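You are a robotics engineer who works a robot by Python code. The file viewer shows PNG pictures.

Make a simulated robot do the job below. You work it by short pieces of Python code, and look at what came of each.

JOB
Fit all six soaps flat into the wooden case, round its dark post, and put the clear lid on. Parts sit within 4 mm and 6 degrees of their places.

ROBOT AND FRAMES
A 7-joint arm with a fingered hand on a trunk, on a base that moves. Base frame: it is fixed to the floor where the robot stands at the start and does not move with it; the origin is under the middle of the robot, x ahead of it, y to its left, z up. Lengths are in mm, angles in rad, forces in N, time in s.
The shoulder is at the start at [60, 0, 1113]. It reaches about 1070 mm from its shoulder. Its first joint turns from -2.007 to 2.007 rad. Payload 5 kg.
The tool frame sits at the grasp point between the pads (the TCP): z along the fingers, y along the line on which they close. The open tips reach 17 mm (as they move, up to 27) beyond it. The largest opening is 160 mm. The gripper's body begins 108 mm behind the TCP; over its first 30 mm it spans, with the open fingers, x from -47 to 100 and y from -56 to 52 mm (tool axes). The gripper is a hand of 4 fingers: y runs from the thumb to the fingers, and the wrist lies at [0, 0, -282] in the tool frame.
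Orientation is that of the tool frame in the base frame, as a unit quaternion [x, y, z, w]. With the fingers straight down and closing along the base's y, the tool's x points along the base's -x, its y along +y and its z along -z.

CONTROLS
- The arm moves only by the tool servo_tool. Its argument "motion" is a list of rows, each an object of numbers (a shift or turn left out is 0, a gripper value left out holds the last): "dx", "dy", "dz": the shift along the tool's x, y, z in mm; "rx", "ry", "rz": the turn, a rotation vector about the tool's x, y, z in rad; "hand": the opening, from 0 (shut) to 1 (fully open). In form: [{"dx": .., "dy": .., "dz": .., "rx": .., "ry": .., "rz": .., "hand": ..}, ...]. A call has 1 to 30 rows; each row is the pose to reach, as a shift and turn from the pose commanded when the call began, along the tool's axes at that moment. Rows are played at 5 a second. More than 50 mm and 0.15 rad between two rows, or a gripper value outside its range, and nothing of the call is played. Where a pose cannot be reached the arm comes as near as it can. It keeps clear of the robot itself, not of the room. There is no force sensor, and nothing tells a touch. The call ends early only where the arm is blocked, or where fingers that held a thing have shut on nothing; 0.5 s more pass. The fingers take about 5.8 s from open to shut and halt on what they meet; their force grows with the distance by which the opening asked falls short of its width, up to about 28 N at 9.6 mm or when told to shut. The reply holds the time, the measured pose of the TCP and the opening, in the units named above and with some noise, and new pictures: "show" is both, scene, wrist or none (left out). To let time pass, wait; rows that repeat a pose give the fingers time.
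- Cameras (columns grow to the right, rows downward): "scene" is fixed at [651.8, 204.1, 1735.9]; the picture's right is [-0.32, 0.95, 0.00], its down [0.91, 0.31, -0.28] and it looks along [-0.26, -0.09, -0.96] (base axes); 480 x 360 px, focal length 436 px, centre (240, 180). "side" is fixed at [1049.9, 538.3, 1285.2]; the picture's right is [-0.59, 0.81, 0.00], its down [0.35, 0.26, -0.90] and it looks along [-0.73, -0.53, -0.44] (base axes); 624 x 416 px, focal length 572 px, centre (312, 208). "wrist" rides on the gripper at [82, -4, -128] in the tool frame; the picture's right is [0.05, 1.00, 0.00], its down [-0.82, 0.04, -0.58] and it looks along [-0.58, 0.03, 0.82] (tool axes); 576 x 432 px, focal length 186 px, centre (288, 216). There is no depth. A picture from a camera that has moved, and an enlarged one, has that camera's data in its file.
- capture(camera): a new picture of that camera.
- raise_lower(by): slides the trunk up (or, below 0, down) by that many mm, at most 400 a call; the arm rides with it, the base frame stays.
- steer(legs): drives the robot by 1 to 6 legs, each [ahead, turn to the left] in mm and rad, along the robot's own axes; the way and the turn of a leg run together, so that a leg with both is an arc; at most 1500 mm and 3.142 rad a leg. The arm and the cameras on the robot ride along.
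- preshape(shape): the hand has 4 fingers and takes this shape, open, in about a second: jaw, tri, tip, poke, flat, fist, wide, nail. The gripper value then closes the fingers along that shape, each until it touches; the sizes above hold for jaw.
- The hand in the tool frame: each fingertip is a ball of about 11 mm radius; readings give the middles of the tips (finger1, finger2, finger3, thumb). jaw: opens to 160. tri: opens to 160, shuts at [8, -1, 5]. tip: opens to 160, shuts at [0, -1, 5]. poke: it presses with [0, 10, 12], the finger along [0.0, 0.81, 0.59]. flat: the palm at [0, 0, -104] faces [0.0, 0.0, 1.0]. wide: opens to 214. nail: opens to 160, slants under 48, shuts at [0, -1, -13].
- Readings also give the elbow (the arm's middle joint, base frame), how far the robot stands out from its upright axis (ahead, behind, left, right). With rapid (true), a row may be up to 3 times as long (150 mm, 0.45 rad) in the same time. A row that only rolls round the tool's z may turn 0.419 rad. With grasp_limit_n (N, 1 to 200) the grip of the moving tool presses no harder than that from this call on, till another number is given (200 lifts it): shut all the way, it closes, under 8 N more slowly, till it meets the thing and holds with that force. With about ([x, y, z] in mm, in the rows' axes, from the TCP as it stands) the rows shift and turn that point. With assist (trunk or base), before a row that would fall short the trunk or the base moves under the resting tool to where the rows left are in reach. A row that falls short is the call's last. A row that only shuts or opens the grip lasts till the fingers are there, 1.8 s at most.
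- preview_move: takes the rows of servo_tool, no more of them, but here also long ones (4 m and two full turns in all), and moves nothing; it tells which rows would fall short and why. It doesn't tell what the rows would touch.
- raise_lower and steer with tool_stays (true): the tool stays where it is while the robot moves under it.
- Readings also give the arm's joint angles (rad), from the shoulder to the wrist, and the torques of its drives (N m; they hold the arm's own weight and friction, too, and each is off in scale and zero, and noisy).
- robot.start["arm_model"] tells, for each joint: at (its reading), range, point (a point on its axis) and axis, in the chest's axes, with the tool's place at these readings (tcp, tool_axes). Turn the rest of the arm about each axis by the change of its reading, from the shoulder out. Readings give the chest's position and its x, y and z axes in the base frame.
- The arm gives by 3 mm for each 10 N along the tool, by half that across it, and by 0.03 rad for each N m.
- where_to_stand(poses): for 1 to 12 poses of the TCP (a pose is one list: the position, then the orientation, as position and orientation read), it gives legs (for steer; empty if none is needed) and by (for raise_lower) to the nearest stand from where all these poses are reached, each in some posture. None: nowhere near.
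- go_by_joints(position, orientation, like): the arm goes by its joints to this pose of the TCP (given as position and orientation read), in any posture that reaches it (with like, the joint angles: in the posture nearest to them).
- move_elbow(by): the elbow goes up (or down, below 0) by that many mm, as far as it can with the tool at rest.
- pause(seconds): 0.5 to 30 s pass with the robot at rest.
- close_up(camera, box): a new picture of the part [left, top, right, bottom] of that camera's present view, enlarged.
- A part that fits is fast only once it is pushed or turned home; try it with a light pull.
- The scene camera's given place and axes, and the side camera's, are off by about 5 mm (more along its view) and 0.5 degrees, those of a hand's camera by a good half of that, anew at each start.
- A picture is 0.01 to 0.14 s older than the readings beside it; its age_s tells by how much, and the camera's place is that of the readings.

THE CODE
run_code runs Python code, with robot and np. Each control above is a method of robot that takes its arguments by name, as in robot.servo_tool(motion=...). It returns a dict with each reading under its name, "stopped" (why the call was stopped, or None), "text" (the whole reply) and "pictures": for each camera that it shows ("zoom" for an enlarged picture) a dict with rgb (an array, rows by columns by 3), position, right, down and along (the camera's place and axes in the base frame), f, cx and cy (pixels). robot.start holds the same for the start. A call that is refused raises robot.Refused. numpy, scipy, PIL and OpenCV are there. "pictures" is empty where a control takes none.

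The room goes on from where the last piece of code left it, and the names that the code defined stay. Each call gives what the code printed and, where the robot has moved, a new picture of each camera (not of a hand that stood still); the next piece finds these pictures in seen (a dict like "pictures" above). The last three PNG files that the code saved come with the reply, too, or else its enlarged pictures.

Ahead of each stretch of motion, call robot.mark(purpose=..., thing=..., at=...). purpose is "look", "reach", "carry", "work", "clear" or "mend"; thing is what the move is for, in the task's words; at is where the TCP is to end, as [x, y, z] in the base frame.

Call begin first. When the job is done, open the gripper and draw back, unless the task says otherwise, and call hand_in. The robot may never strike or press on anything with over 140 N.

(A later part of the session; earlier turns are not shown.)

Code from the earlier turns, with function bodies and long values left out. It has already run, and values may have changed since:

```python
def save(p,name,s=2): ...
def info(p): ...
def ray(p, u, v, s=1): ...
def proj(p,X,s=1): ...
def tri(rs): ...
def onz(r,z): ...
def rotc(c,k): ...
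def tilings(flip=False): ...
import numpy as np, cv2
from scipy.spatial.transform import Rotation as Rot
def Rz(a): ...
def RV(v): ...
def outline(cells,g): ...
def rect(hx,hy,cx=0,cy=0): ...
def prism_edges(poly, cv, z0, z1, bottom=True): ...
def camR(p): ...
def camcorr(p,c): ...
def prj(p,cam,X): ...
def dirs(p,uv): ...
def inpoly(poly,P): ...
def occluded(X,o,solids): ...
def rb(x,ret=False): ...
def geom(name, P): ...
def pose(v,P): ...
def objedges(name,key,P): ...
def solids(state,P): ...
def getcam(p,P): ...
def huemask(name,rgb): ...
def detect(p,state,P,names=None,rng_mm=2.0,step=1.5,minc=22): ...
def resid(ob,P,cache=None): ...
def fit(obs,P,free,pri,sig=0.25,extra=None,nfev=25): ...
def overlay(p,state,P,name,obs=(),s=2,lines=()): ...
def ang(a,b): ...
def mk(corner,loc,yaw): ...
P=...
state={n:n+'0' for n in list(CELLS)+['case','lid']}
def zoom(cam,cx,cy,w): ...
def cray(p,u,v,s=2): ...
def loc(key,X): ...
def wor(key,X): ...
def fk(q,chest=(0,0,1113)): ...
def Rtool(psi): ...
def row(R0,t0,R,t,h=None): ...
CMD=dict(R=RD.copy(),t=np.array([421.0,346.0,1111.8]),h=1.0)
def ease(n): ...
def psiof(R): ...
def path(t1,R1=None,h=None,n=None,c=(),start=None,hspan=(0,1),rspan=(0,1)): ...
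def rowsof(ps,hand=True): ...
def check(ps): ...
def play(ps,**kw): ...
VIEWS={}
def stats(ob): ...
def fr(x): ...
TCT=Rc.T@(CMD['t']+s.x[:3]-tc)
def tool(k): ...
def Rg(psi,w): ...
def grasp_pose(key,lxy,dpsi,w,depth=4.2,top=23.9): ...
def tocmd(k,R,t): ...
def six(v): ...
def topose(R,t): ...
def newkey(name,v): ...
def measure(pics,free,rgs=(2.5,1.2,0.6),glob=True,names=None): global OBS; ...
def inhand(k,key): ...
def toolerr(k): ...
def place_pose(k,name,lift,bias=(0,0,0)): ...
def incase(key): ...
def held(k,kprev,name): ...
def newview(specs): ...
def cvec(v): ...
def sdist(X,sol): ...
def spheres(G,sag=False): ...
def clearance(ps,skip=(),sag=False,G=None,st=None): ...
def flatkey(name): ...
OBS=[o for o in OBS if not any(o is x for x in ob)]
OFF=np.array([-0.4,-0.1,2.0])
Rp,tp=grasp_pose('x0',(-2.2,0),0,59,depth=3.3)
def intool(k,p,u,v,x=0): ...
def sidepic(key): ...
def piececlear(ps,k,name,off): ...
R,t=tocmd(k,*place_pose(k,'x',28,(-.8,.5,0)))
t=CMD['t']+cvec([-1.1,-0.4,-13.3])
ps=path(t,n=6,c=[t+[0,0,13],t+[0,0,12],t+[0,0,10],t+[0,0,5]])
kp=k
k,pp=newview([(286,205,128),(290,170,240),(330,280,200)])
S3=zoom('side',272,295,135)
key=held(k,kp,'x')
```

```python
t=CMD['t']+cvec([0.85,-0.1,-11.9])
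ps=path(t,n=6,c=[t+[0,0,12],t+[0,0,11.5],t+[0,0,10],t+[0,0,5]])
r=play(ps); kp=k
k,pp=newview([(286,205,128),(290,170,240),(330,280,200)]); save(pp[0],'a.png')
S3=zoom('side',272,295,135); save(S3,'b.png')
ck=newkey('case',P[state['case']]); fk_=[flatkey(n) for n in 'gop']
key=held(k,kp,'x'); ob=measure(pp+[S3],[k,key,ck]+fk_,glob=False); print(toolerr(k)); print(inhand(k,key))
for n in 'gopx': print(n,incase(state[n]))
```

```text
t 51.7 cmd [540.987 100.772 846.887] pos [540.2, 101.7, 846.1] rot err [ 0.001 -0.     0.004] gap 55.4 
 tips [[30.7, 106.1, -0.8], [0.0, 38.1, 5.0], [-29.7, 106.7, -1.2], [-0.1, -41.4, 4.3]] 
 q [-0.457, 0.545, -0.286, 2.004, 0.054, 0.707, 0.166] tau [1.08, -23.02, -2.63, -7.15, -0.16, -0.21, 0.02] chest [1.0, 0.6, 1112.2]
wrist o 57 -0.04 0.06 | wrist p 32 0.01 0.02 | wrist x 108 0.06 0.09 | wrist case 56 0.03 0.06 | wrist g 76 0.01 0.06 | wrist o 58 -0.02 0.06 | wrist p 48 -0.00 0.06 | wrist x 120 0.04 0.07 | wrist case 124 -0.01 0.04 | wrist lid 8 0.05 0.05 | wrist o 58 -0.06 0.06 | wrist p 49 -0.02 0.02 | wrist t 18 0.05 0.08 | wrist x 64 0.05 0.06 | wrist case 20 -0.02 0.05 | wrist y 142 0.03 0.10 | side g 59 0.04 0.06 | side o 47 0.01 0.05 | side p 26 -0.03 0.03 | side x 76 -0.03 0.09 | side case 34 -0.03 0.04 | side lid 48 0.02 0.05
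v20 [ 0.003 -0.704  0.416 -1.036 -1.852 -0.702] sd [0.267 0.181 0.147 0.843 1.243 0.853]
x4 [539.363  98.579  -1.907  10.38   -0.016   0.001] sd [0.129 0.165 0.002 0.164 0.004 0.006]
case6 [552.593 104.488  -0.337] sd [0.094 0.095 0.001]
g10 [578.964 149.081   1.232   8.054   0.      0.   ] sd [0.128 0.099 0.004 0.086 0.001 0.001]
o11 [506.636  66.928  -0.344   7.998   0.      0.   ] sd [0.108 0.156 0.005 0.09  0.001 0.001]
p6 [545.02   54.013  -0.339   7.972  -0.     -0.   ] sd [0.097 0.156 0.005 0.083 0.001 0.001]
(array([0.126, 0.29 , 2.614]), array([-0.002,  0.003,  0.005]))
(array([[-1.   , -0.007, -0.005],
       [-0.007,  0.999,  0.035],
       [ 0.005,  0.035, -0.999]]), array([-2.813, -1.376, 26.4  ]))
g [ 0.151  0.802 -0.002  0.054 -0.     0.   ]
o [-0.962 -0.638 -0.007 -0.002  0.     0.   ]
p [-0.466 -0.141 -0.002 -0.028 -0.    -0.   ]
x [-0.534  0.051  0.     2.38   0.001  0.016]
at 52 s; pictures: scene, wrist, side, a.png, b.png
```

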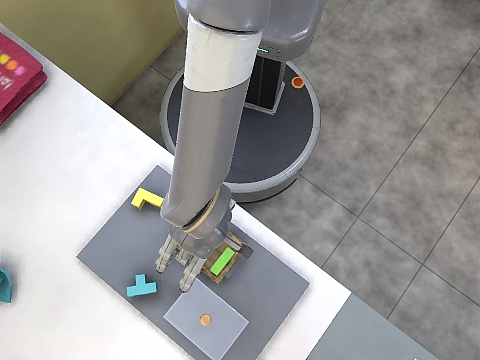

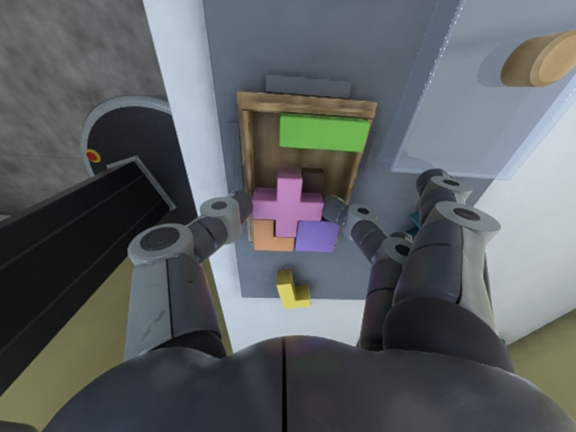

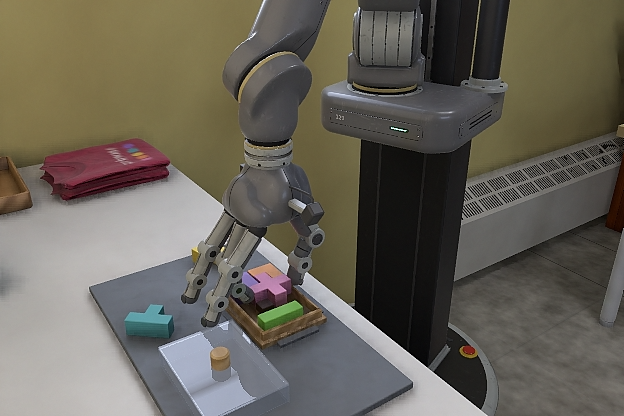

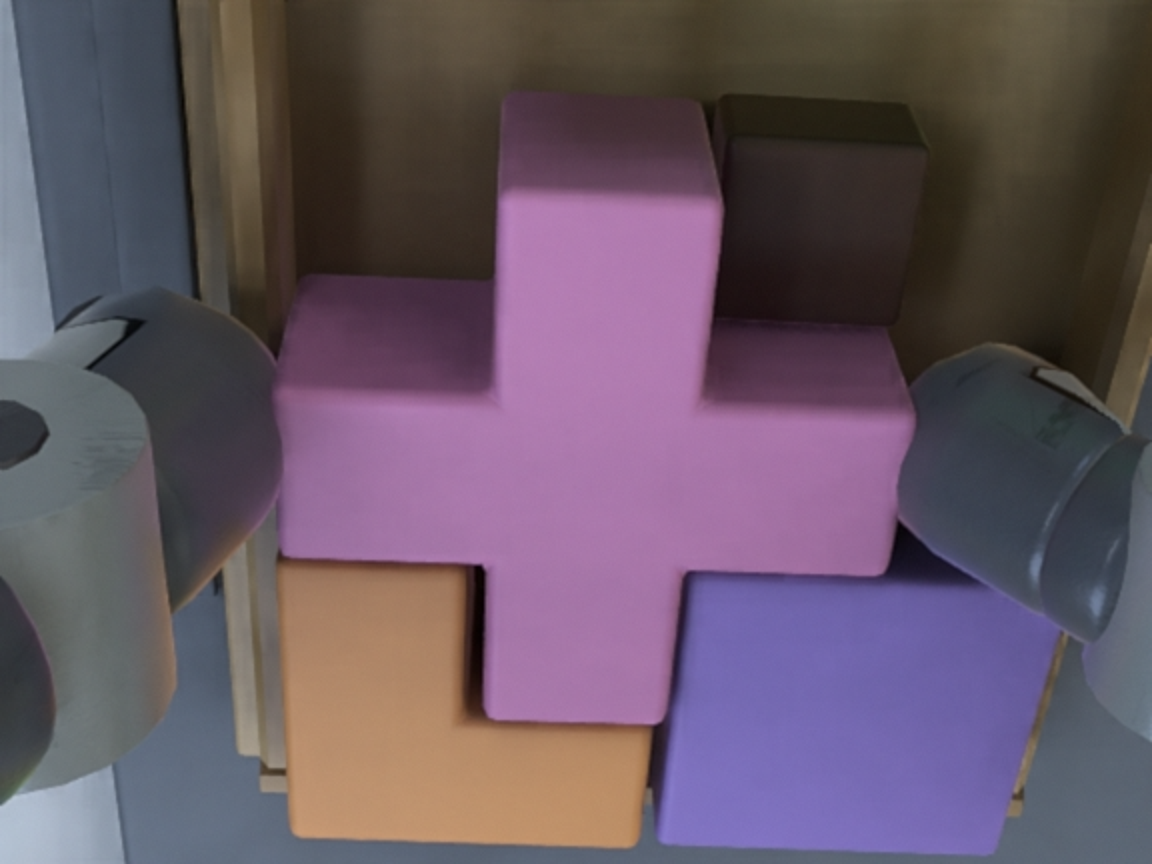

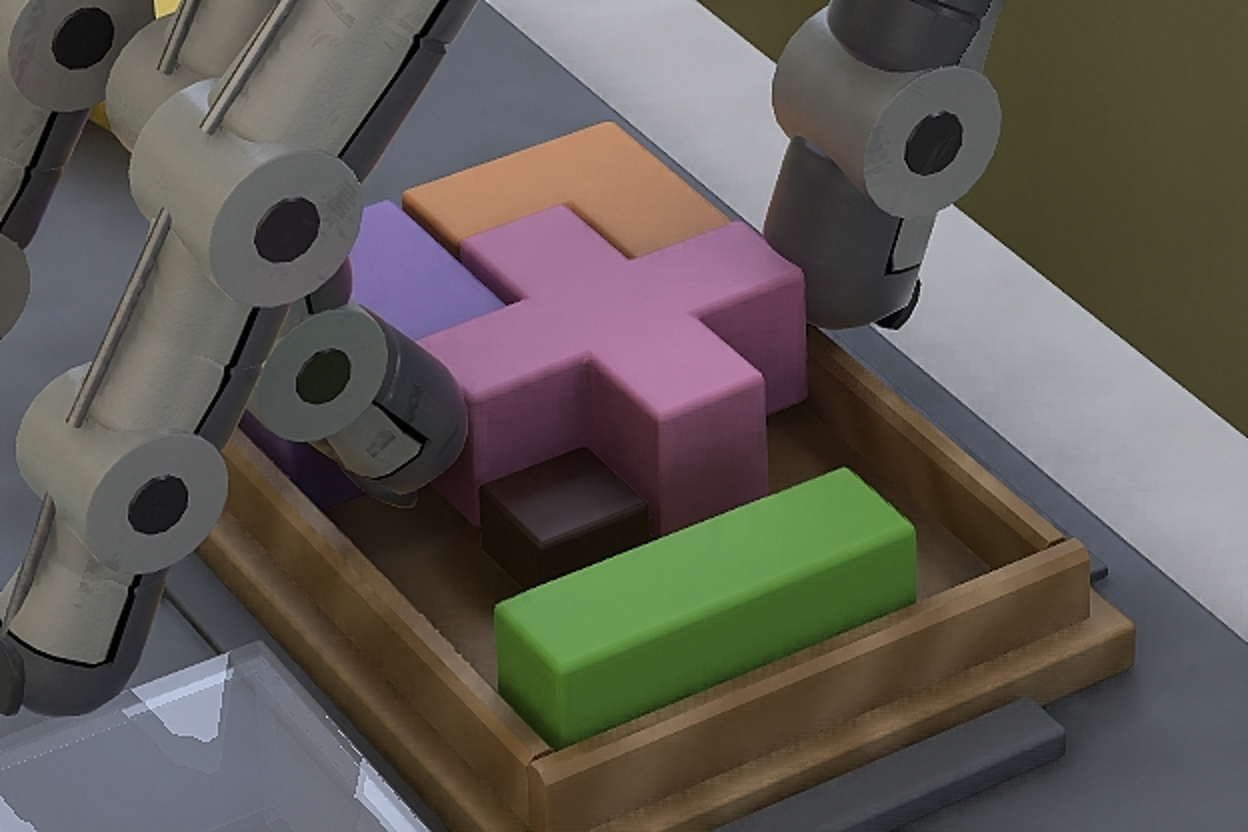

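```python
def path(t1,R1=None,h=None,n=None,c=(),start=None,hspan=(0,1),rspan=(0,1),turn=0):
    R0,t0,h0=start or (CMD['R'],CMD['t'],CMD['h'])
    R1=R0 if R1 is None else R1; h=h0 if h is None else h
    B=[np.array(t0,float)]+[np.array(x,float) for x in c]+[np.array(t1,float)]
    p0,p1=psiof(R0),psiof(R1); p1+=2*np.pi*np.round((turn-(p1-p0))/(2*np.pi))
    e0=Rot.from_matrix(Rtool(p0).T@R0).as_rotvec();e1=Rot.from_matrix(Rtool(p1).T@R1).as_rotvec()
    out=[]
    for k,s in enumerate(ease(n)):
        b=B
        while len(b)>1: b=[x*(1-s)+y*s for x,y in zip(b,b[1:])]
        sh=np.clip(((k+1)/n-hspan[0])/(hspan[1]-hspan[0]),0,1); sr=np.clip((s-rspan[0])/(rspan[1]-rspan[0]),0,1)
        out.append((Rtool(p0+(p1-p0)*sr)@RV(e0+(e1-e0)*sr),b[0],h0+(h-h0)*sh))
    return out
OBS+=ob
t=CMD['t']+cvec([0.1,-0.2,-0.7])
robot.mark(purpose='clear',thing='pink soap',at=[float(x) for x in t])
r=play([(CMD['R'],t,CMD['h']),(CMD['R'],t,62.5/160)])
OFF=np.array([-0.2,0,2.2])
Rp,tp=grasp_pose('t0',(-10,1),np.pi/2,39,depth=3.4)
clearance([(Rp,tp,49/160)],sag=True)
t=tp-OFF+[0,0,28]
ps=path(t,Rp,h=49/160,n=24,c=[CMD['t']+[0,0,70],CMD['t']+[0,0,60],t+[0,0,40]],hspan=(.3,.6),rspan=(.09,1),turn=-2.3)
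clearance([(a,b+OFF,c) for a,b,c in ps],sag=False)
if check(ps) and r['finger_gap']>60:
    robot.mark(purpose='reach',thing='teal soap',at=[float(x) for x in tp])
    r=play(ps)
    k,pp=newview([(286,200,128),(340,250,160),(420,190,160)]); save(pp[0],'a.png')
    S3=zoom('side',272,300,135); save(S3,'b.png'); B5=zoom('scene',207,245,112); save(B5,'c.png')
    ck=newkey('case',P[state['case']]); fk_=[flatkey(n) for n in 'gopx']
    ob=measure(pp+[S3,B5],[k,ck]+fk_); print(toolerr(k))
    for n in 'gopx': print(n,incase(state[n]))
```

```text
t 53.2 cmd [541.015 100.551 846.187] pos [542.1, 101.1, 845.9] rot err [ 0.001 -0.     0.004] gap 61.8 
 tips [[30.1, 120.3, -12.1], [0.6, 41.1, 5.4], [-30.4, 120.0, -9.1], [0.7, -43.6, 4.3]] 
 q [-0.456, 0.545, -0.286, 2.004, 0.054, 0.705, 0.164] tau [1.16, -22.53, -2.8, -7.18, -0.26, -0.06, -0.04] chest [0.9, 0.5, 1112.2]
clearance {'t': (4.7, 'thu', 0)}
clearance {'o': (6.4, 'thu', 0), 'p': (2.2, 'fin', 0), 't': (17.3, 'thu', 23), 'x': (1.6, 'thu', 0), 'case': (-0.8, 'finnail', 0), 'lid': (13.2, 'spare', 0)}
rows 24 max step 16.07628062258608 max turn 0.14097962051676632
every row is in reach
t 58.4 cmd [673.15    8.875 864.531] pos [673.3, 10.2, 863.8] rot err [ 0.003  0.004 -0.001] gap 49.5 
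 tips [[29.4, 125.4, -15.7], [-0.7, 34.7, 6.6], [-30.1, 124.5, -15.7], [-0.1, -36.8, 3.5]] 
 q [-0.546, 0.93, -0.813, 1.504, 0.368, 1.246, 1.857] tau [0.8, -27.8, -8.85, -7.53, -0.34, 0.17, -0.1] chest [0.9, 0.3, 1112.2]
wrist t 121 0.02 0.08 | wrist case 5 0.07 0.22 | wrist g 93 0.03 0.08 | wrist o 25 -0.01 0.01 | wrist p 62 0.02 0.07 | wrist t 54 -0.03 0.06 | wrist x 78 -0.01 0.05 | wrist case 40 0.03 0.05 | wrist lid 30 0.11 0.11 | wrist y 34 -0.06 0.09 | wrist y 86 -0.03 0.09 | side g 59 0.01 0.05 | side o 48 0.00 0.01 | side p 54 -0.00 0.02 | side x 90 -0.01 0.03 | side case 47 -0.06 0.07 | side lid 60 -0.03 0.04 | side y 48 -0.02 0.04 | scene g 67 -0.11 0.11 | scene o 61 -0.05 0.05 | scene p 84 -0.03 0.06 | scene t 5 -0.00 0.02 | scene x 93 0.04 0.05 | scene case 296 0.01 0.04 | scene lid 30 -0.02 0.03
v21 [-0.14   0.035  0.031 -1.489 -1.666 -1.057] sd [0.281 0.267 0.236 0.765 0.768 0.473]
case7 [552.481 104.29   -0.337] sd [0.161 0.156 0.001]
g11 [578.831 148.874   1.232   7.946  -0.      0.   ] sd [0.175 0.16  0.003 0.066 0.001 0.001]
o12 [506.594  66.801  -0.337   7.992  -0.      0.   ] sd [0.192 0.198 0.006 0.074 0.001 0.001]
p7 [545.069  54.023  -0.339   7.947  -0.      0.   ] sd [0.183 0.175 0.004 0.068 0.001 0.001]
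x5 [540.112  97.761  -1.901   8.008   0.      0.   ] sd [0.169 0.161 0.003 0.063 0.001 0.001]
(array([ 0.116, -0.299,  4.028]), array([0.004, 0.004, 0.   ]))
g [ 0.124  0.79  -0.001 -0.054 -0.    -0.   ]
o [-0.907 -0.555  0.    -0.008 -0.     0.   ]
p [-0.372  0.11  -0.002 -0.053 -0.     0.   ]
x [ 0.486 -0.253  0.007  0.008  0.    -0.   ]
at 58 s; pictures: scene, wrist, side, a.png, b.png, c.png
```

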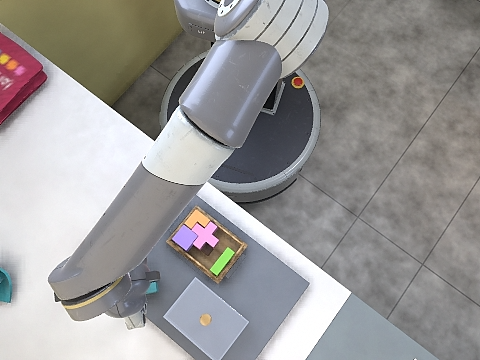

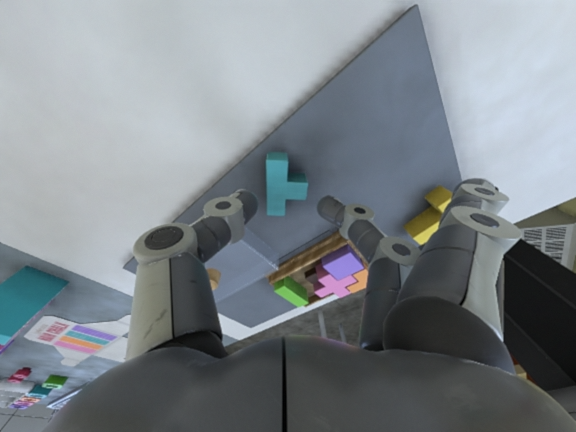

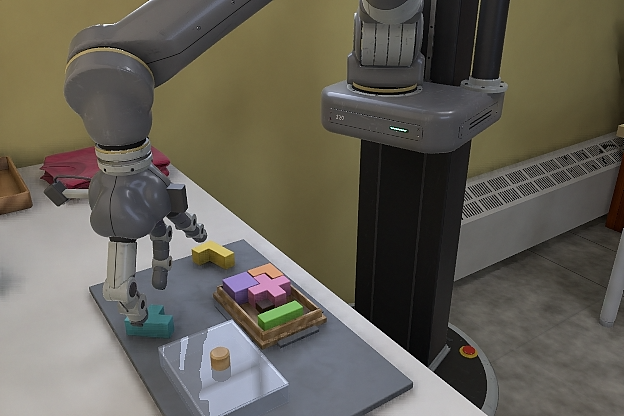

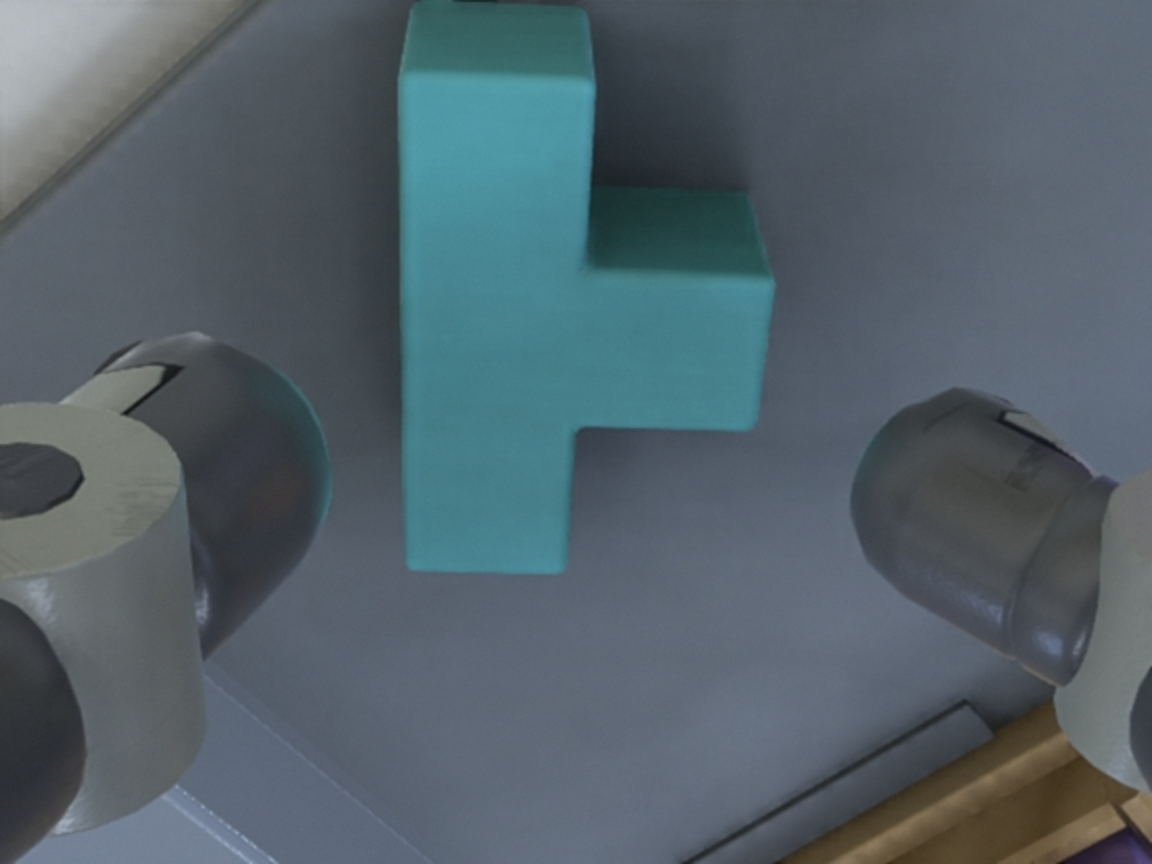

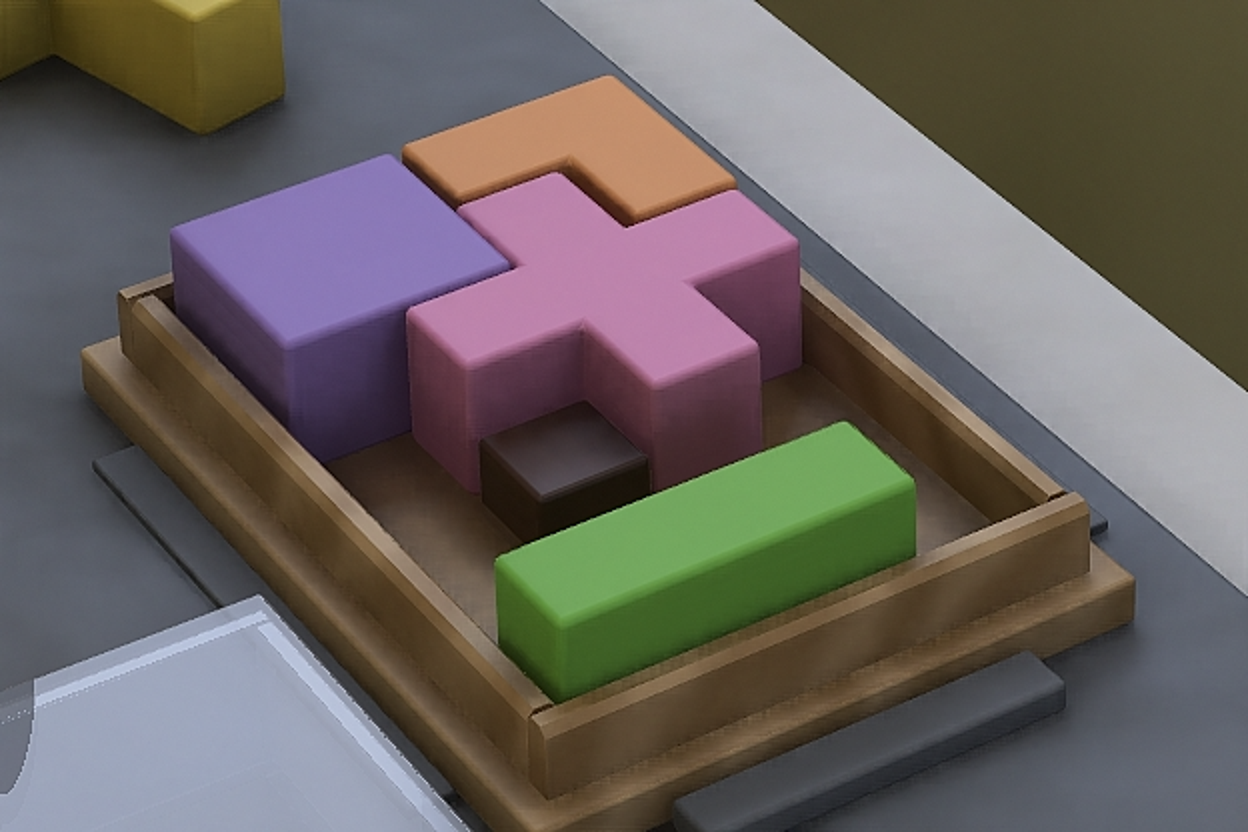

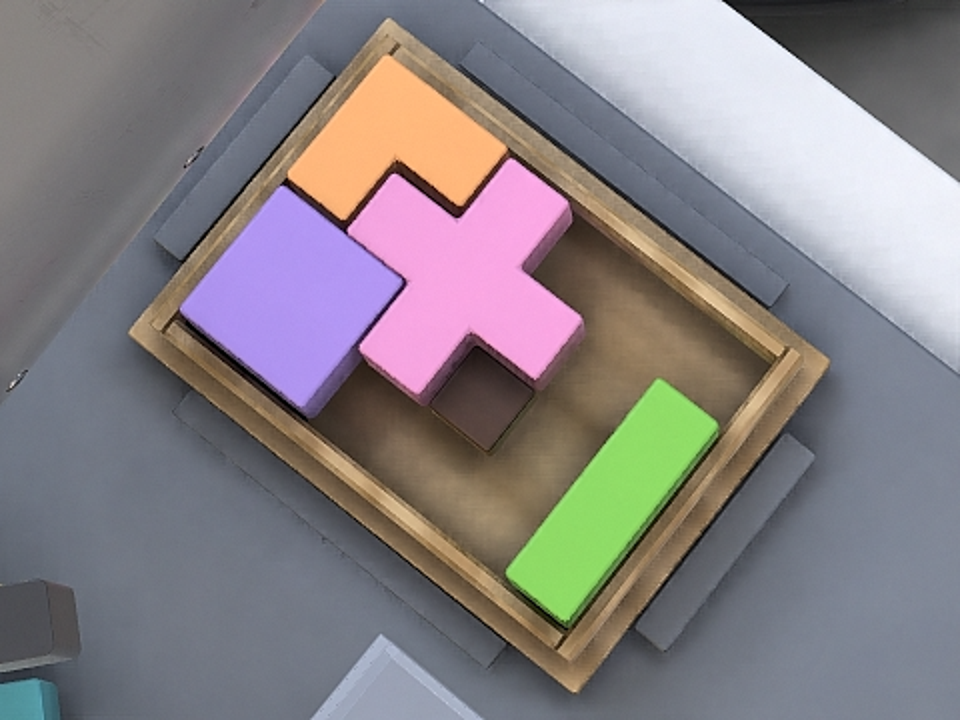

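```python
for v,V in VIEWS.items():
    rr=V['log']['r']; Rf,tf=fk(rr['joint angles'],rr['chest position']); p=V['pics'][0]
    Rc,tc=camcorr(p,P['wrist'])
    print(v,'vis',toolerr(v)[0].round(1),'given',(tc+Rc@TCT-V['t']).round(1),'read',(rr['position']-V['t']).round(1),'fk',(tf-V['t']).round(1),(toolerr(v)[1]*1000).round(0))
```

```text
v1 vis [0.5 0.3 3. ] given [1.4 0.7 2.1] read [-0.6  1.4 -0.1] fk [ 1.7  1.9 -0.5] [2. 4. 3.]
v2 vis [ 1.4 -0.2  3.5] given [1.2 0.5 3.2] read [ 1.  -0.1 -1.5] fk [ 2.3  1.7 -0.2] [-3. -0. -1.]
v3 vis [-0.6 -0.1  4.2] given [-0.1  0.   4.9] read [-0.9  0.8  0.5] fk [0.9 0.5 0.7] [ 2. -3.  3.]
v4 vis [-0.2 -0.8  3.7] given [ 0.2 -0.9  3.2] read [-0.5 -0.1 -0.2] fk [ 0.3  1.  -0.3] [-3. -3.  4.]
v5 vis [-0.6 -0.3  3.5] given [-1.3 -0.6  4.1] read [-1.2  0.2 -1.2] fk [ 0.1  1.  -0.1] [-3. -4.  3.]
v6 vis [-0.1 -0.2  3.4] given [-1.   1.1  3.4] read [-0.4  0.4 -0.7] fk [ 0.2  1.1 -0.9] [-0. -5. -1.]
v7 vis [-0.2 -0.   3.8] given [-0.7  1.3  3.3] read [0.  0.9 1.3] fk [1.  0.8 0.6] [ 0. -5. -2.]
v8 vis [-2.   0.4  3.9] given [-2.3  1.3  4.1] read [-1.3  1.9 -0.1] fk [-0.7  1.7  0.3] [ 2. -4.  1.]
v9 vis [-0.7 -0.1  4.8] given [ 0.4 -0.   4.5] read [-0.4  1.1  1.9] fk [0.2 0.5 0.3] [-1.  1. -1.]
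v10 vis [-0.8 -0.5  4. ] given [-1.4 -1.7  4. ] read [0.8 0.8 0.8] fk [ 0.1  1.  -0.1] [1. 0. 0.]
v11 vis [-0.2 -1.   1.9] given [-0.6 -1.5  1.3] read [ 0.2 -0.2 -1.8] fk [-0.1  0.4 -2.4] [-1.  2.  3.]
v12 vis [-0.  -0.9  4. ] given [-0.5  0.2  3.9] read [-0.6 -1.2 -0. ] fk [ 0.5  0.6 -0.4] [-2.  3.  3.]
v13 vis [-0.5 -0.1  3. ] given [0.4 0.6 2.5] read [-0.9  0.6 -0.6] fk [-0.4  1.  -1. ] [-1.  3.  1.]
v14 vis [0.7 0.3 3.7] given [-0.   1.3  4.7] read [ 1.8  0.6 -0.4] fk [ 1.5  0.3 -0.8] [-0.  3.  2.]
v15 vis [0.9 0.8 4. ] given [0.1 1.3 4.6] read [ 1.7  1.3 -0.1] fk [ 1.3  2.2 -0.3] [-1.  3.  1.]
v16 vis [-0.7  0.2  3.1] given [-1.3  0.2  1.6] read [-1.4  0.5  0.3] fk [ 0.6  1.2 -0.6] [-2.  2.  0.]
v17 vis [-0.8  0.2  3.3] given [-0.9  0.1  2.9] read [-0.4  0.4 -0.8] fk [ 0.6  1.6 -0.2] [-1.  3. -1.]
v18 vis [ 0.1 -0.1  2.7] given [0.4 0.2 2.9] read [-0.1  1.5 -0.2] fk [ 0.5  2.  -0.8] [-2.  3.  3.]
v19 vis [ 0.1 -0.2  2.6] given [0.9 1.4 2.1] read [ 1.4  0.7 -0.5] fk [ 0.5  1.  -1.7] [-2.  2.  5.]
v20 vis [0.1 0.2 3. ] given [0.3 0.1 3.6] read [-0.8  0.9 -0.8] fk [ 0.2  1.1 -1.2] [-2.  2.  5.]
v21 vis [ 0.1 -0.3  4. ] given [-0.1 -0.7  3.9] read [ 0.2  1.3 -0.7] fk [1.1 0.9 0.4] [4. 4. 0.]
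at 58 s; pictures: none, as the robot has not moved
```

```python
OFF=np.array([0,0,3.4])
Rp,tp=grasp_pose('t0',(-10,1),np.pi/2,39,depth=3.4)
t=tp-np.array([0.1,-0.3,3.9])
ps=path(t,Rp,n=6,c=[t+[0,0,15]])
r=play(ps+[(Rp,t,30/160)],grasp_limit_n=4)
k,pp=newview([(286,205,112),(340,250,160),(420,190,160)]); save(pp[0],'a.png')
S3=zoom('side',150,315,105); save(S3,'b.png')
key=newkey('t',six(P['t0'])); ob=measure(pp+[S3],[k,key]); print(toolerr(k)); print(inhand(k,key))
R,t=place_pose(k,'t',2.2); clearance([(R,t,35/160)],skip=['t'],sag=True); clearance([(R,t,43/160)],skip=['t'])
for y,z in ((125,-15),(115,-7),(106,-1)): print([loc(state['lid'],t+R@[x,y,z]) for x in(-30,30)])
```

```text
t 61.2 cmd [672.879   9.085 835.184] pos [672.2, 9.9, 834.9] rot err [0.003 0.004 0.002] gap 35.1 
 tips [[30.2, 113.2, -4.5], [-0.1, 28.3, 6.2], [-30.2, 115.0, -6.6], [0.0, -30.2, 3.8]] 
 q [-0.534, 0.97, -0.789, 1.513, 0.417, 1.192, 1.857] tau [1.2, -28.14, -9.29, -6.87, -0.36, 0.21, -0.01] chest [0.9, 0.5, 1112.2]
wrist t 102 0.04 0.08 | wrist g 31 0.04 0.04 | wrist p 45 0.01 0.06 | wrist t 59 -0.07 0.09 | wrist x 29 0.03 0.12 | wrist case 40 0.06 0.09 | wrist lid 28 0.09 0.09 | wrist case 5 0.17 0.18 | wrist y 38 0.06 0.06 | side t 69 -0.00 0.03 | side lid 36 0.04 0.05
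v22 [ 0.487 -0.112  0.782 -0.235 -0.219 -0.019] sd [0.303 0.286 0.234 0.909 0.934 0.784]
t1 [682.396  12.717   0.503   0.006  -0.001   0.   ] sd [0.249 0.217 0.003 0.173 0.007 0.007]
(array([-0.316,  0.197,  3.749]), array([0.004, 0.003, 0.002]))
(array([[-0.003, -1.   , -0.006],
       [-0.999,  0.003,  0.034],
       [-0.034,  0.006, -0.999]]), array([  1.836, -11.152,  25.492]))
clearance {'g': (2.2, 'fin', 0), 'x': (1.5, 'fin', 0), 'case': (-1.6, 'thu', 0), 'lid': (-6.6, 'spare', 0)}
clearance {'g': (2.2, 'fin', 0), 'x': (4.5, 'fin', 0), 'case': (0.4, 'thu', 0), 'lid': (13.4, 'spare', 0)}
[array([-12.06 , -97.568,  55.468]), array([-12.729, -37.573,  55.11 ])]
[array([-21.783, -97.727,  47.135]), array([-22.451, -37.731,  46.776])]
[array([-30.573, -97.862,  40.833]), array([-31.242, -37.867,  40.475])]
at 61 s; pictures: scene, wrist, side, a.png, b.png
```

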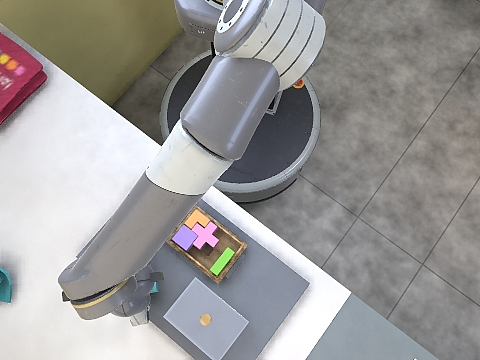

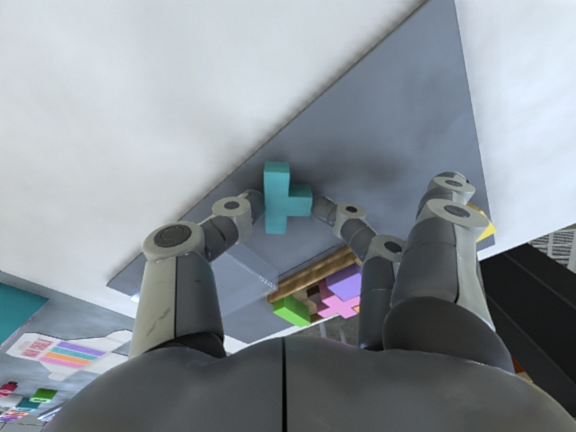

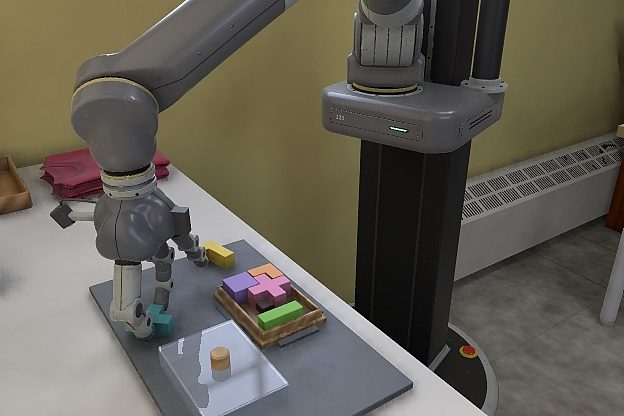

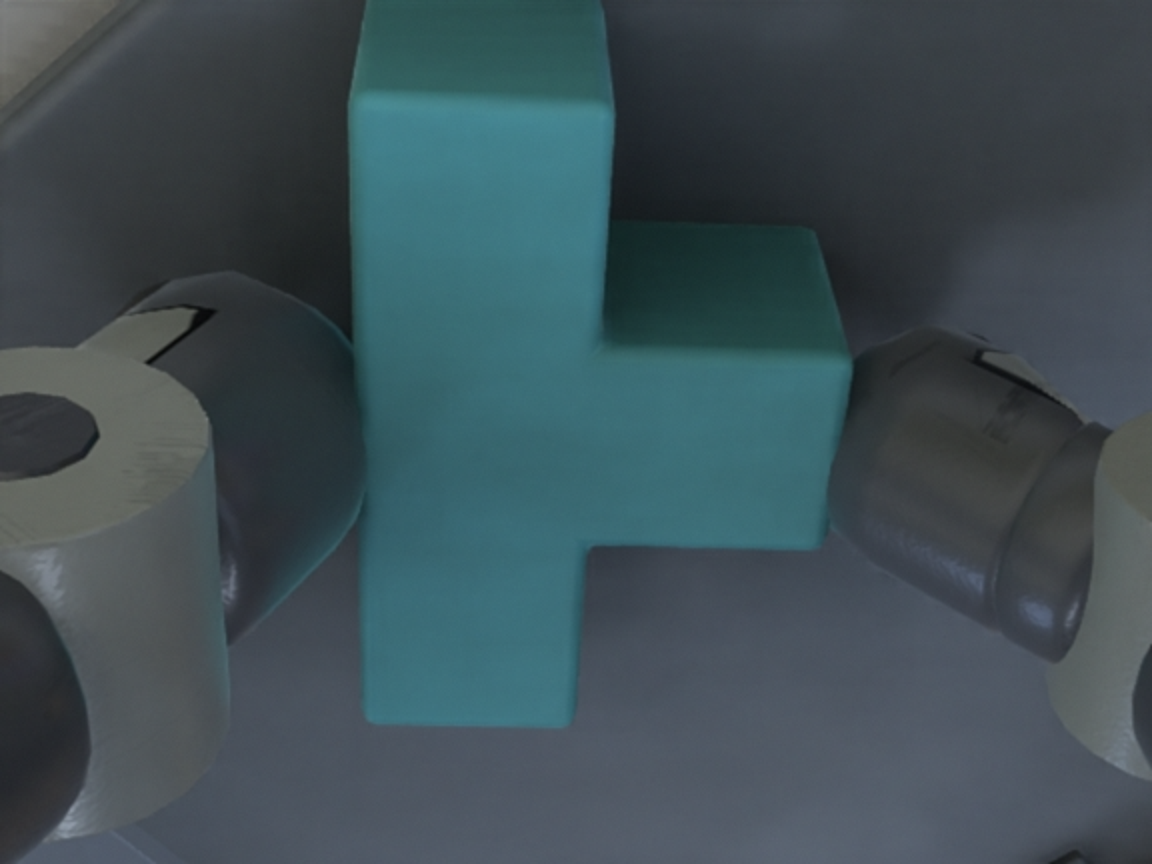

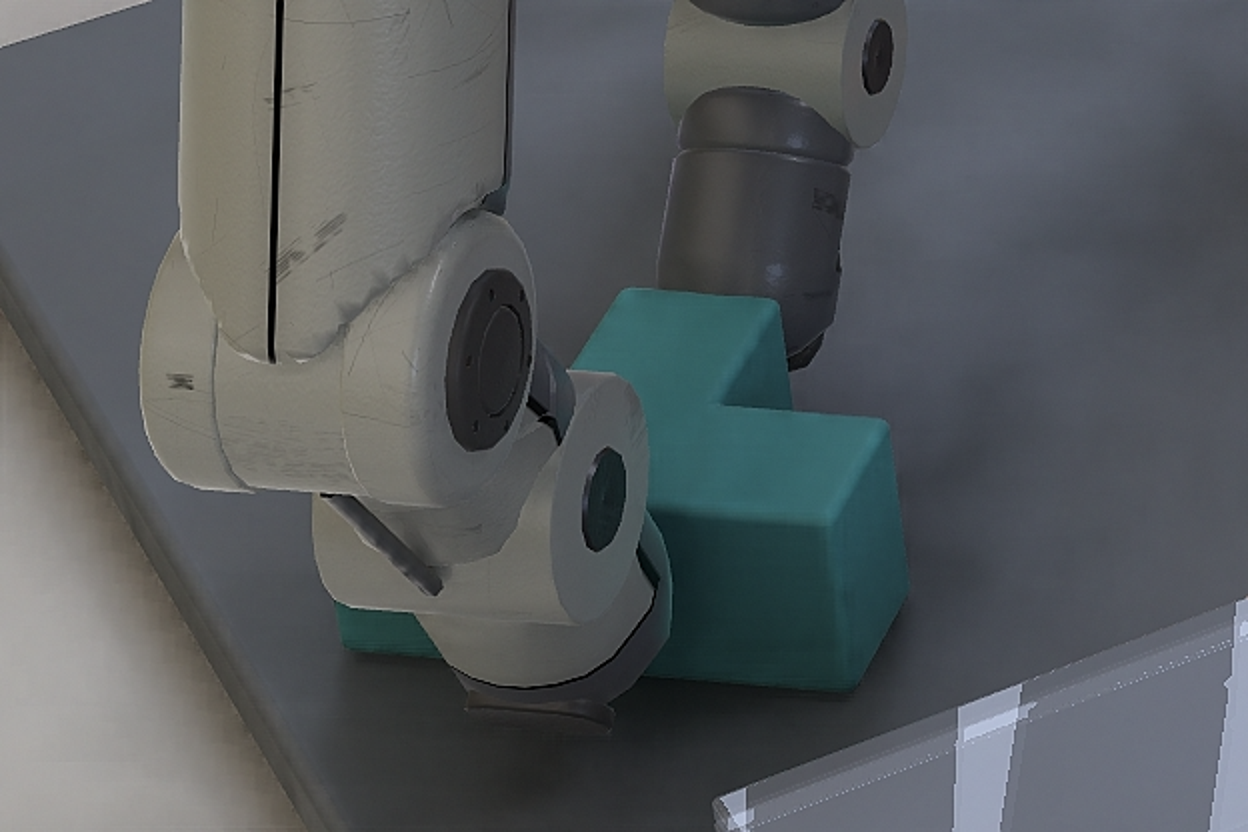

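```python
R,t=place_pose(k,'t',28,(0,0.2,0))
R=RV([0,-0.003,-0.003])@R; t=t-np.array([-0.5,0.2,3.2])
ps=path(t,R,n=24,c=[CMD['t']+[0,0,55],CMD['t']+[0,0,90],t+[0,0,45],t+[0,0,35],t+[0,0,22]],rspan=(.03,.9),turn=2.3)
clearance([(a,b+OFF,c) for a,b,c in ps],skip=['t'],sag=True,G=35); piececlear(ps,k,'t',OFF)
robot.mark(purpose='carry',thing='teal soap',at=[float(t[0]),float(t[1]),float(t[2]-26)])
if check(ps):
    r=play(ps,grasp_limit_n=3); kp=k
    k,pp=newview([(286,205,128),(310,200,200),(330,280,160)]); save(pp[0],'a.png')
    S3=zoom('side',275,300,135); save(S3,'b.png')
    key=held(k,kp,'t'); ob=measure(pp+[S3],[k,key]); print(toolerr(k)); print(inhand(k,key)); print('in case',incase(key))
```

```text
clearance {'g': (12.3, 'finnail', 23), 'x': (16.9, 'fin', 23), 'lid': (19.7, 'spare', 23)}
piece clearance [43.0, 43.0, 43.2, 43.6, 44.0, 46.0, 48.9, 51.2, 44.6, 40.9, 42.1, 42.2, 41.2, 39.1, 36.1, 32.4, 28.0, 23.1, 18.0, 13.4, 9.6, 6.8, 5.0, 4.4]
rows 24 max step 20.93601086899097 max turn 0.146864421589073
every row is in reach
t 66.3 cmd [543.842 137.516 871.726] pos [543.6, 136.8, 872.1] rot err [ 0.003  0.001 -0.007] gap 35.8 
 tips [[30.6, 110.5, -3.4], [-0.1, 28.3, 6.2], [-30.0, 109.6, -3.8], [0.0, -30.2, 3.8]] 
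 q [-0.557, 0.515, -0.319, 1.97, 0.017, 0.77, 0.258] tau [0.92, -22.49, -2.87, -7.67, -0.18, -0.17, -0.02] chest [0.9, 0.4, 1112.1]
wrist g 30 -0.08 0.08 | wrist o 35 -0.01 0.05 | wrist p 17 -0.02 0.02 | wrist t 136 0.02 0.05 | wrist x 38 0.03 0.03 | wrist case 63 -0.00 0.03 | wrist g 51 -0.08 0.10 | wrist o 67 -0.03 0.06 | wrist p 47 0.03 0.06 | wrist t 139 0.01 0.06 | wrist x 34 0.02 0.03 | wrist case 103 -0.03 0.06 | wrist lid 23 0.01 0.02 | wrist y 11 0.14 0.21 | wrist o 67 -0.00 0.04 | wrist p 49 0.02 0.05 | wrist t 25 0.05 0.06 | wrist x 37 0.06 0.07 | wrist case 29 0.00 0.04 | wrist y 142 0.01 0.11 | side g 58 0.05 0.08 | side o 23 0.03 0.03 | side p 11 0.02 0.02 | side t 115 0.02 0.03 | side x 29 -0.00 0.04 | side case 63 -0.04 0.05 | side lid 57 -0.06 0.07 | side y 25 -0.02 0.07
v23 [-0.26   0.687 -0.234 -0.161 -0.396 -0.326] sd [0.281 0.231 0.203 0.657 0.818 0.63 ]
t2 [535.632 141.989   2.796  36.28    0.002  -0.01 ] sd [0.173 0.167 0.002 0.112 0.005 0.005]
(array([ 0.648, -0.799,  3.327]), array([ 0.002,  0.002, -0.005]))
(array([[-0.002, -1.   , -0.001],
       [-0.999,  0.002,  0.044],
       [-0.044,  0.002, -0.999]]), array([  2.03 , -10.994,  25.094]))
in case [ 1.54  -0.053 -0.009 28.28  -0.002  0.01 ]
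at 66 s; pictures: scene, wrist, side, a.png, b.png
```

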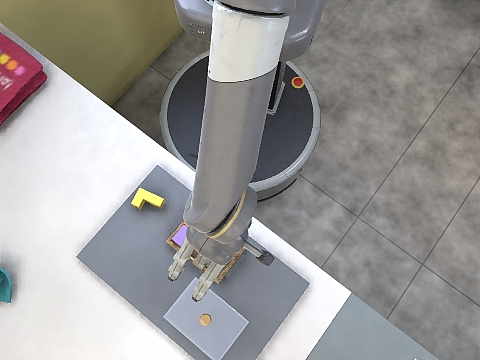

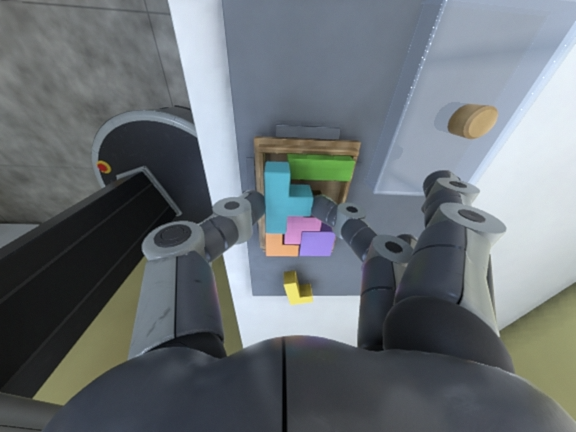

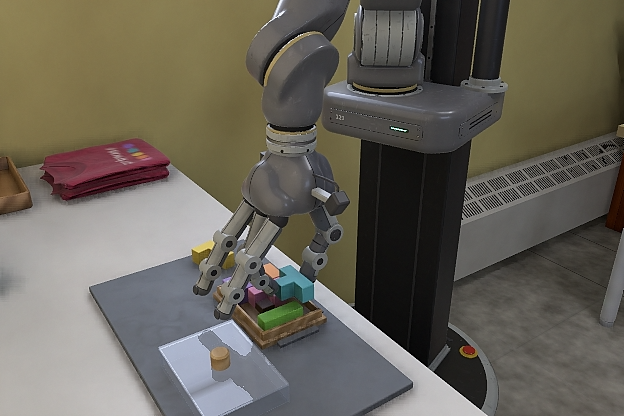

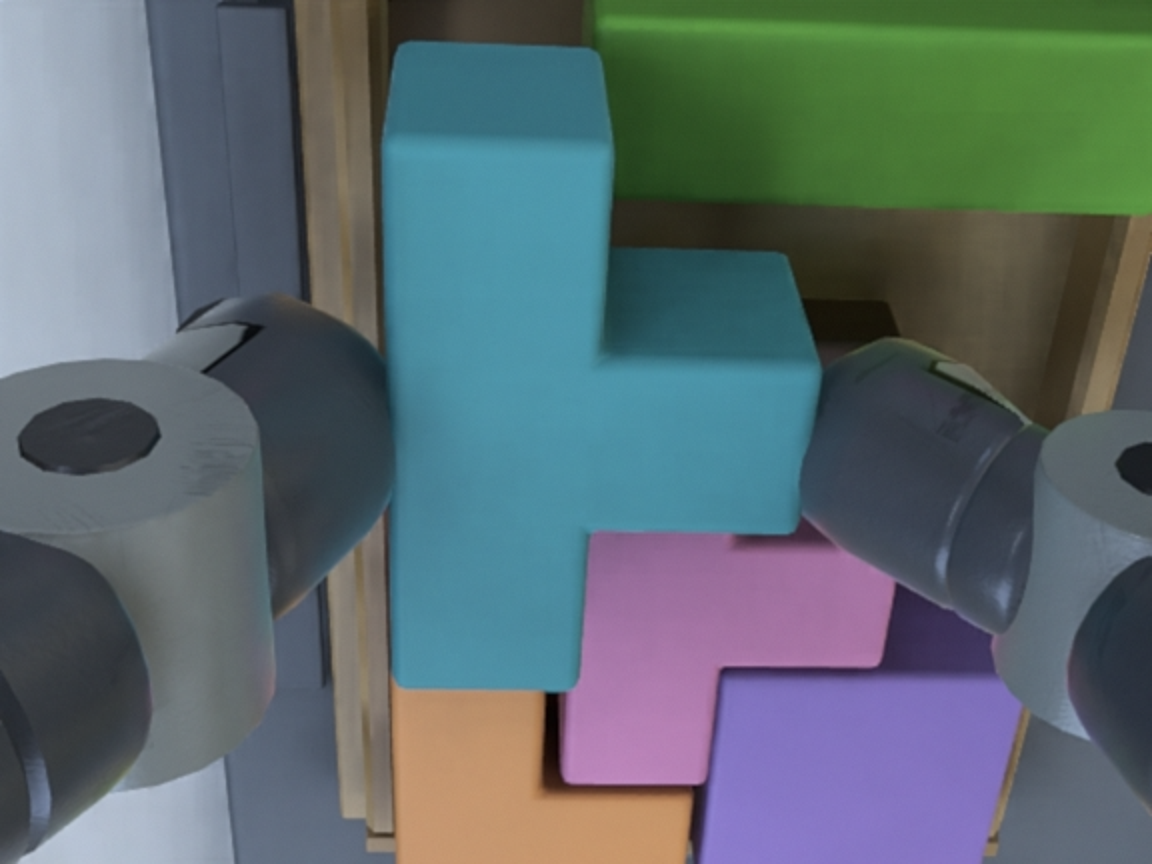

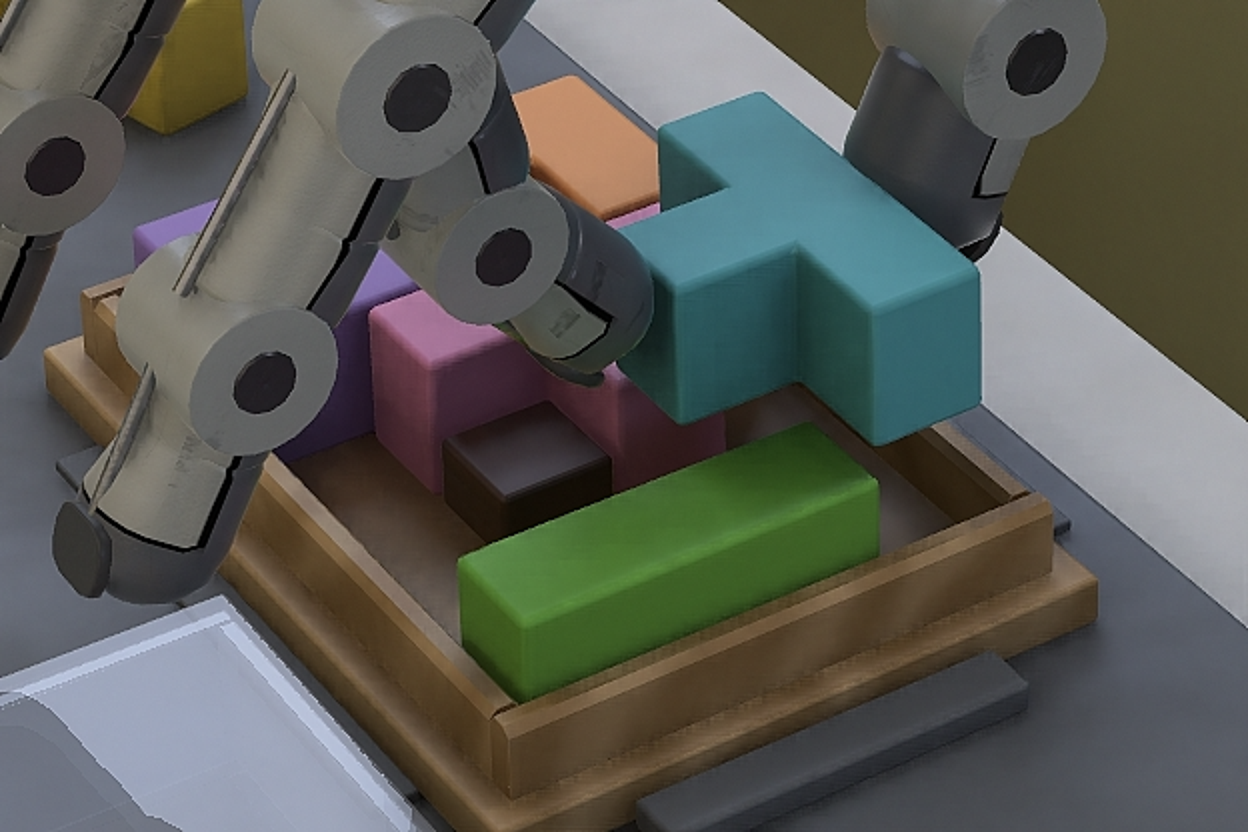

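```python
t=CMD['t']+cvec([-1.7,0.15,-14.0])
ps=path(t,Rz(0.007)@CMD['R'],n=6,c=[t+[0,0,14],t+[0,0,13],t+[0,0,11],t+[0,0,5]],rspan=(0,.4))
r=play(ps); kp=k
k,pp=newview([(286,205,128),(310,200,200),(330,280,160)]); save(pp[0],'a.png')
S3=zoom('side',275,300,135); save(S3,'b.png')
key=held(k,kp,'t'); ob=measure(pp+[S3],[k,key]); print(toolerr(k)); print(inhand(k,key)); print('in case',incase(key))
```

```text
t 67.9 cmd [542.287 138.219 857.726] pos [542.3, 139.8, 856.1] rot err [ 0.003  0.001 -0.005] gap 35.8 
 tips [[30.6, 110.5, -3.4], [-0.1, 28.3, 6.2], [-30.0, 109.6, -3.8], [0.0, -30.2, 3.8]] 
 q [-0.552, 0.538, -0.307, 1.977, 0.035, 0.735, 0.257] tau [1.57, -22.89, -2.51, -7.63, -0.36, -0.05, -0.08] chest [0.9, 0.6, 1112.1]
wrist g 36 -0.03 0.03 | wrist o 21 0.04 0.04 | wrist p 12 0.11 0.13 | wrist t 119 0.02 0.05 | wrist x 47 0.01 0.04 | wrist case 59 0.03 0.04 | wrist g 54 -0.04 0.05 | wrist o 69 -0.04 0.05 | wrist p 53 0.03 0.05 | wrist t 126 -0.01 0.05 | wrist x 58 0.03 0.04 | wrist case 101 -0.02 0.07 | wrist lid 16 0.00 0.02 | wrist o 72 0.01 0.03 | wrist p 52 0.05 0.08 | wrist t 25 -0.03 0.05 | wrist x 54 -0.00 0.02 | wrist case 37 -0.00 0.04 | wrist y 142 0.03 0.11 | side g 59 0.07 0.07 | side o 24 0.03 0.03 | side p 17 -0.02 0.02 | side t 82 0.04 0.05 | side x 18 -0.02 0.03 | side case 46 -0.02 0.05 | side lid 37 -0.09 0.10 | side y 14 0.02 0.05
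v24 [-0.615  1.048  0.918 -0.336 -0.769 -0.401] sd [0.263 0.217 0.196 0.652 0.811 0.622]
t3 [533.641 143.576   2.805  22.585   0.002  -0.012] sd [0.179 0.171 0.002 0.122 0.005 0.006]
(array([0.255, 0.138, 3.999]), array([ 0.001,  0.002, -0.003]))
(array([[-0.002, -1.   , -0.003],
       [-0.999,  0.002,  0.046],
       [-0.046,  0.003, -0.999]]), array([  2.088, -11.002,  25.03 ]))
in case [-0.945  0.709 -0.    14.585 -0.002  0.012]
at 68 s; pictures: scene, wrist, side, a.png, b.png
```

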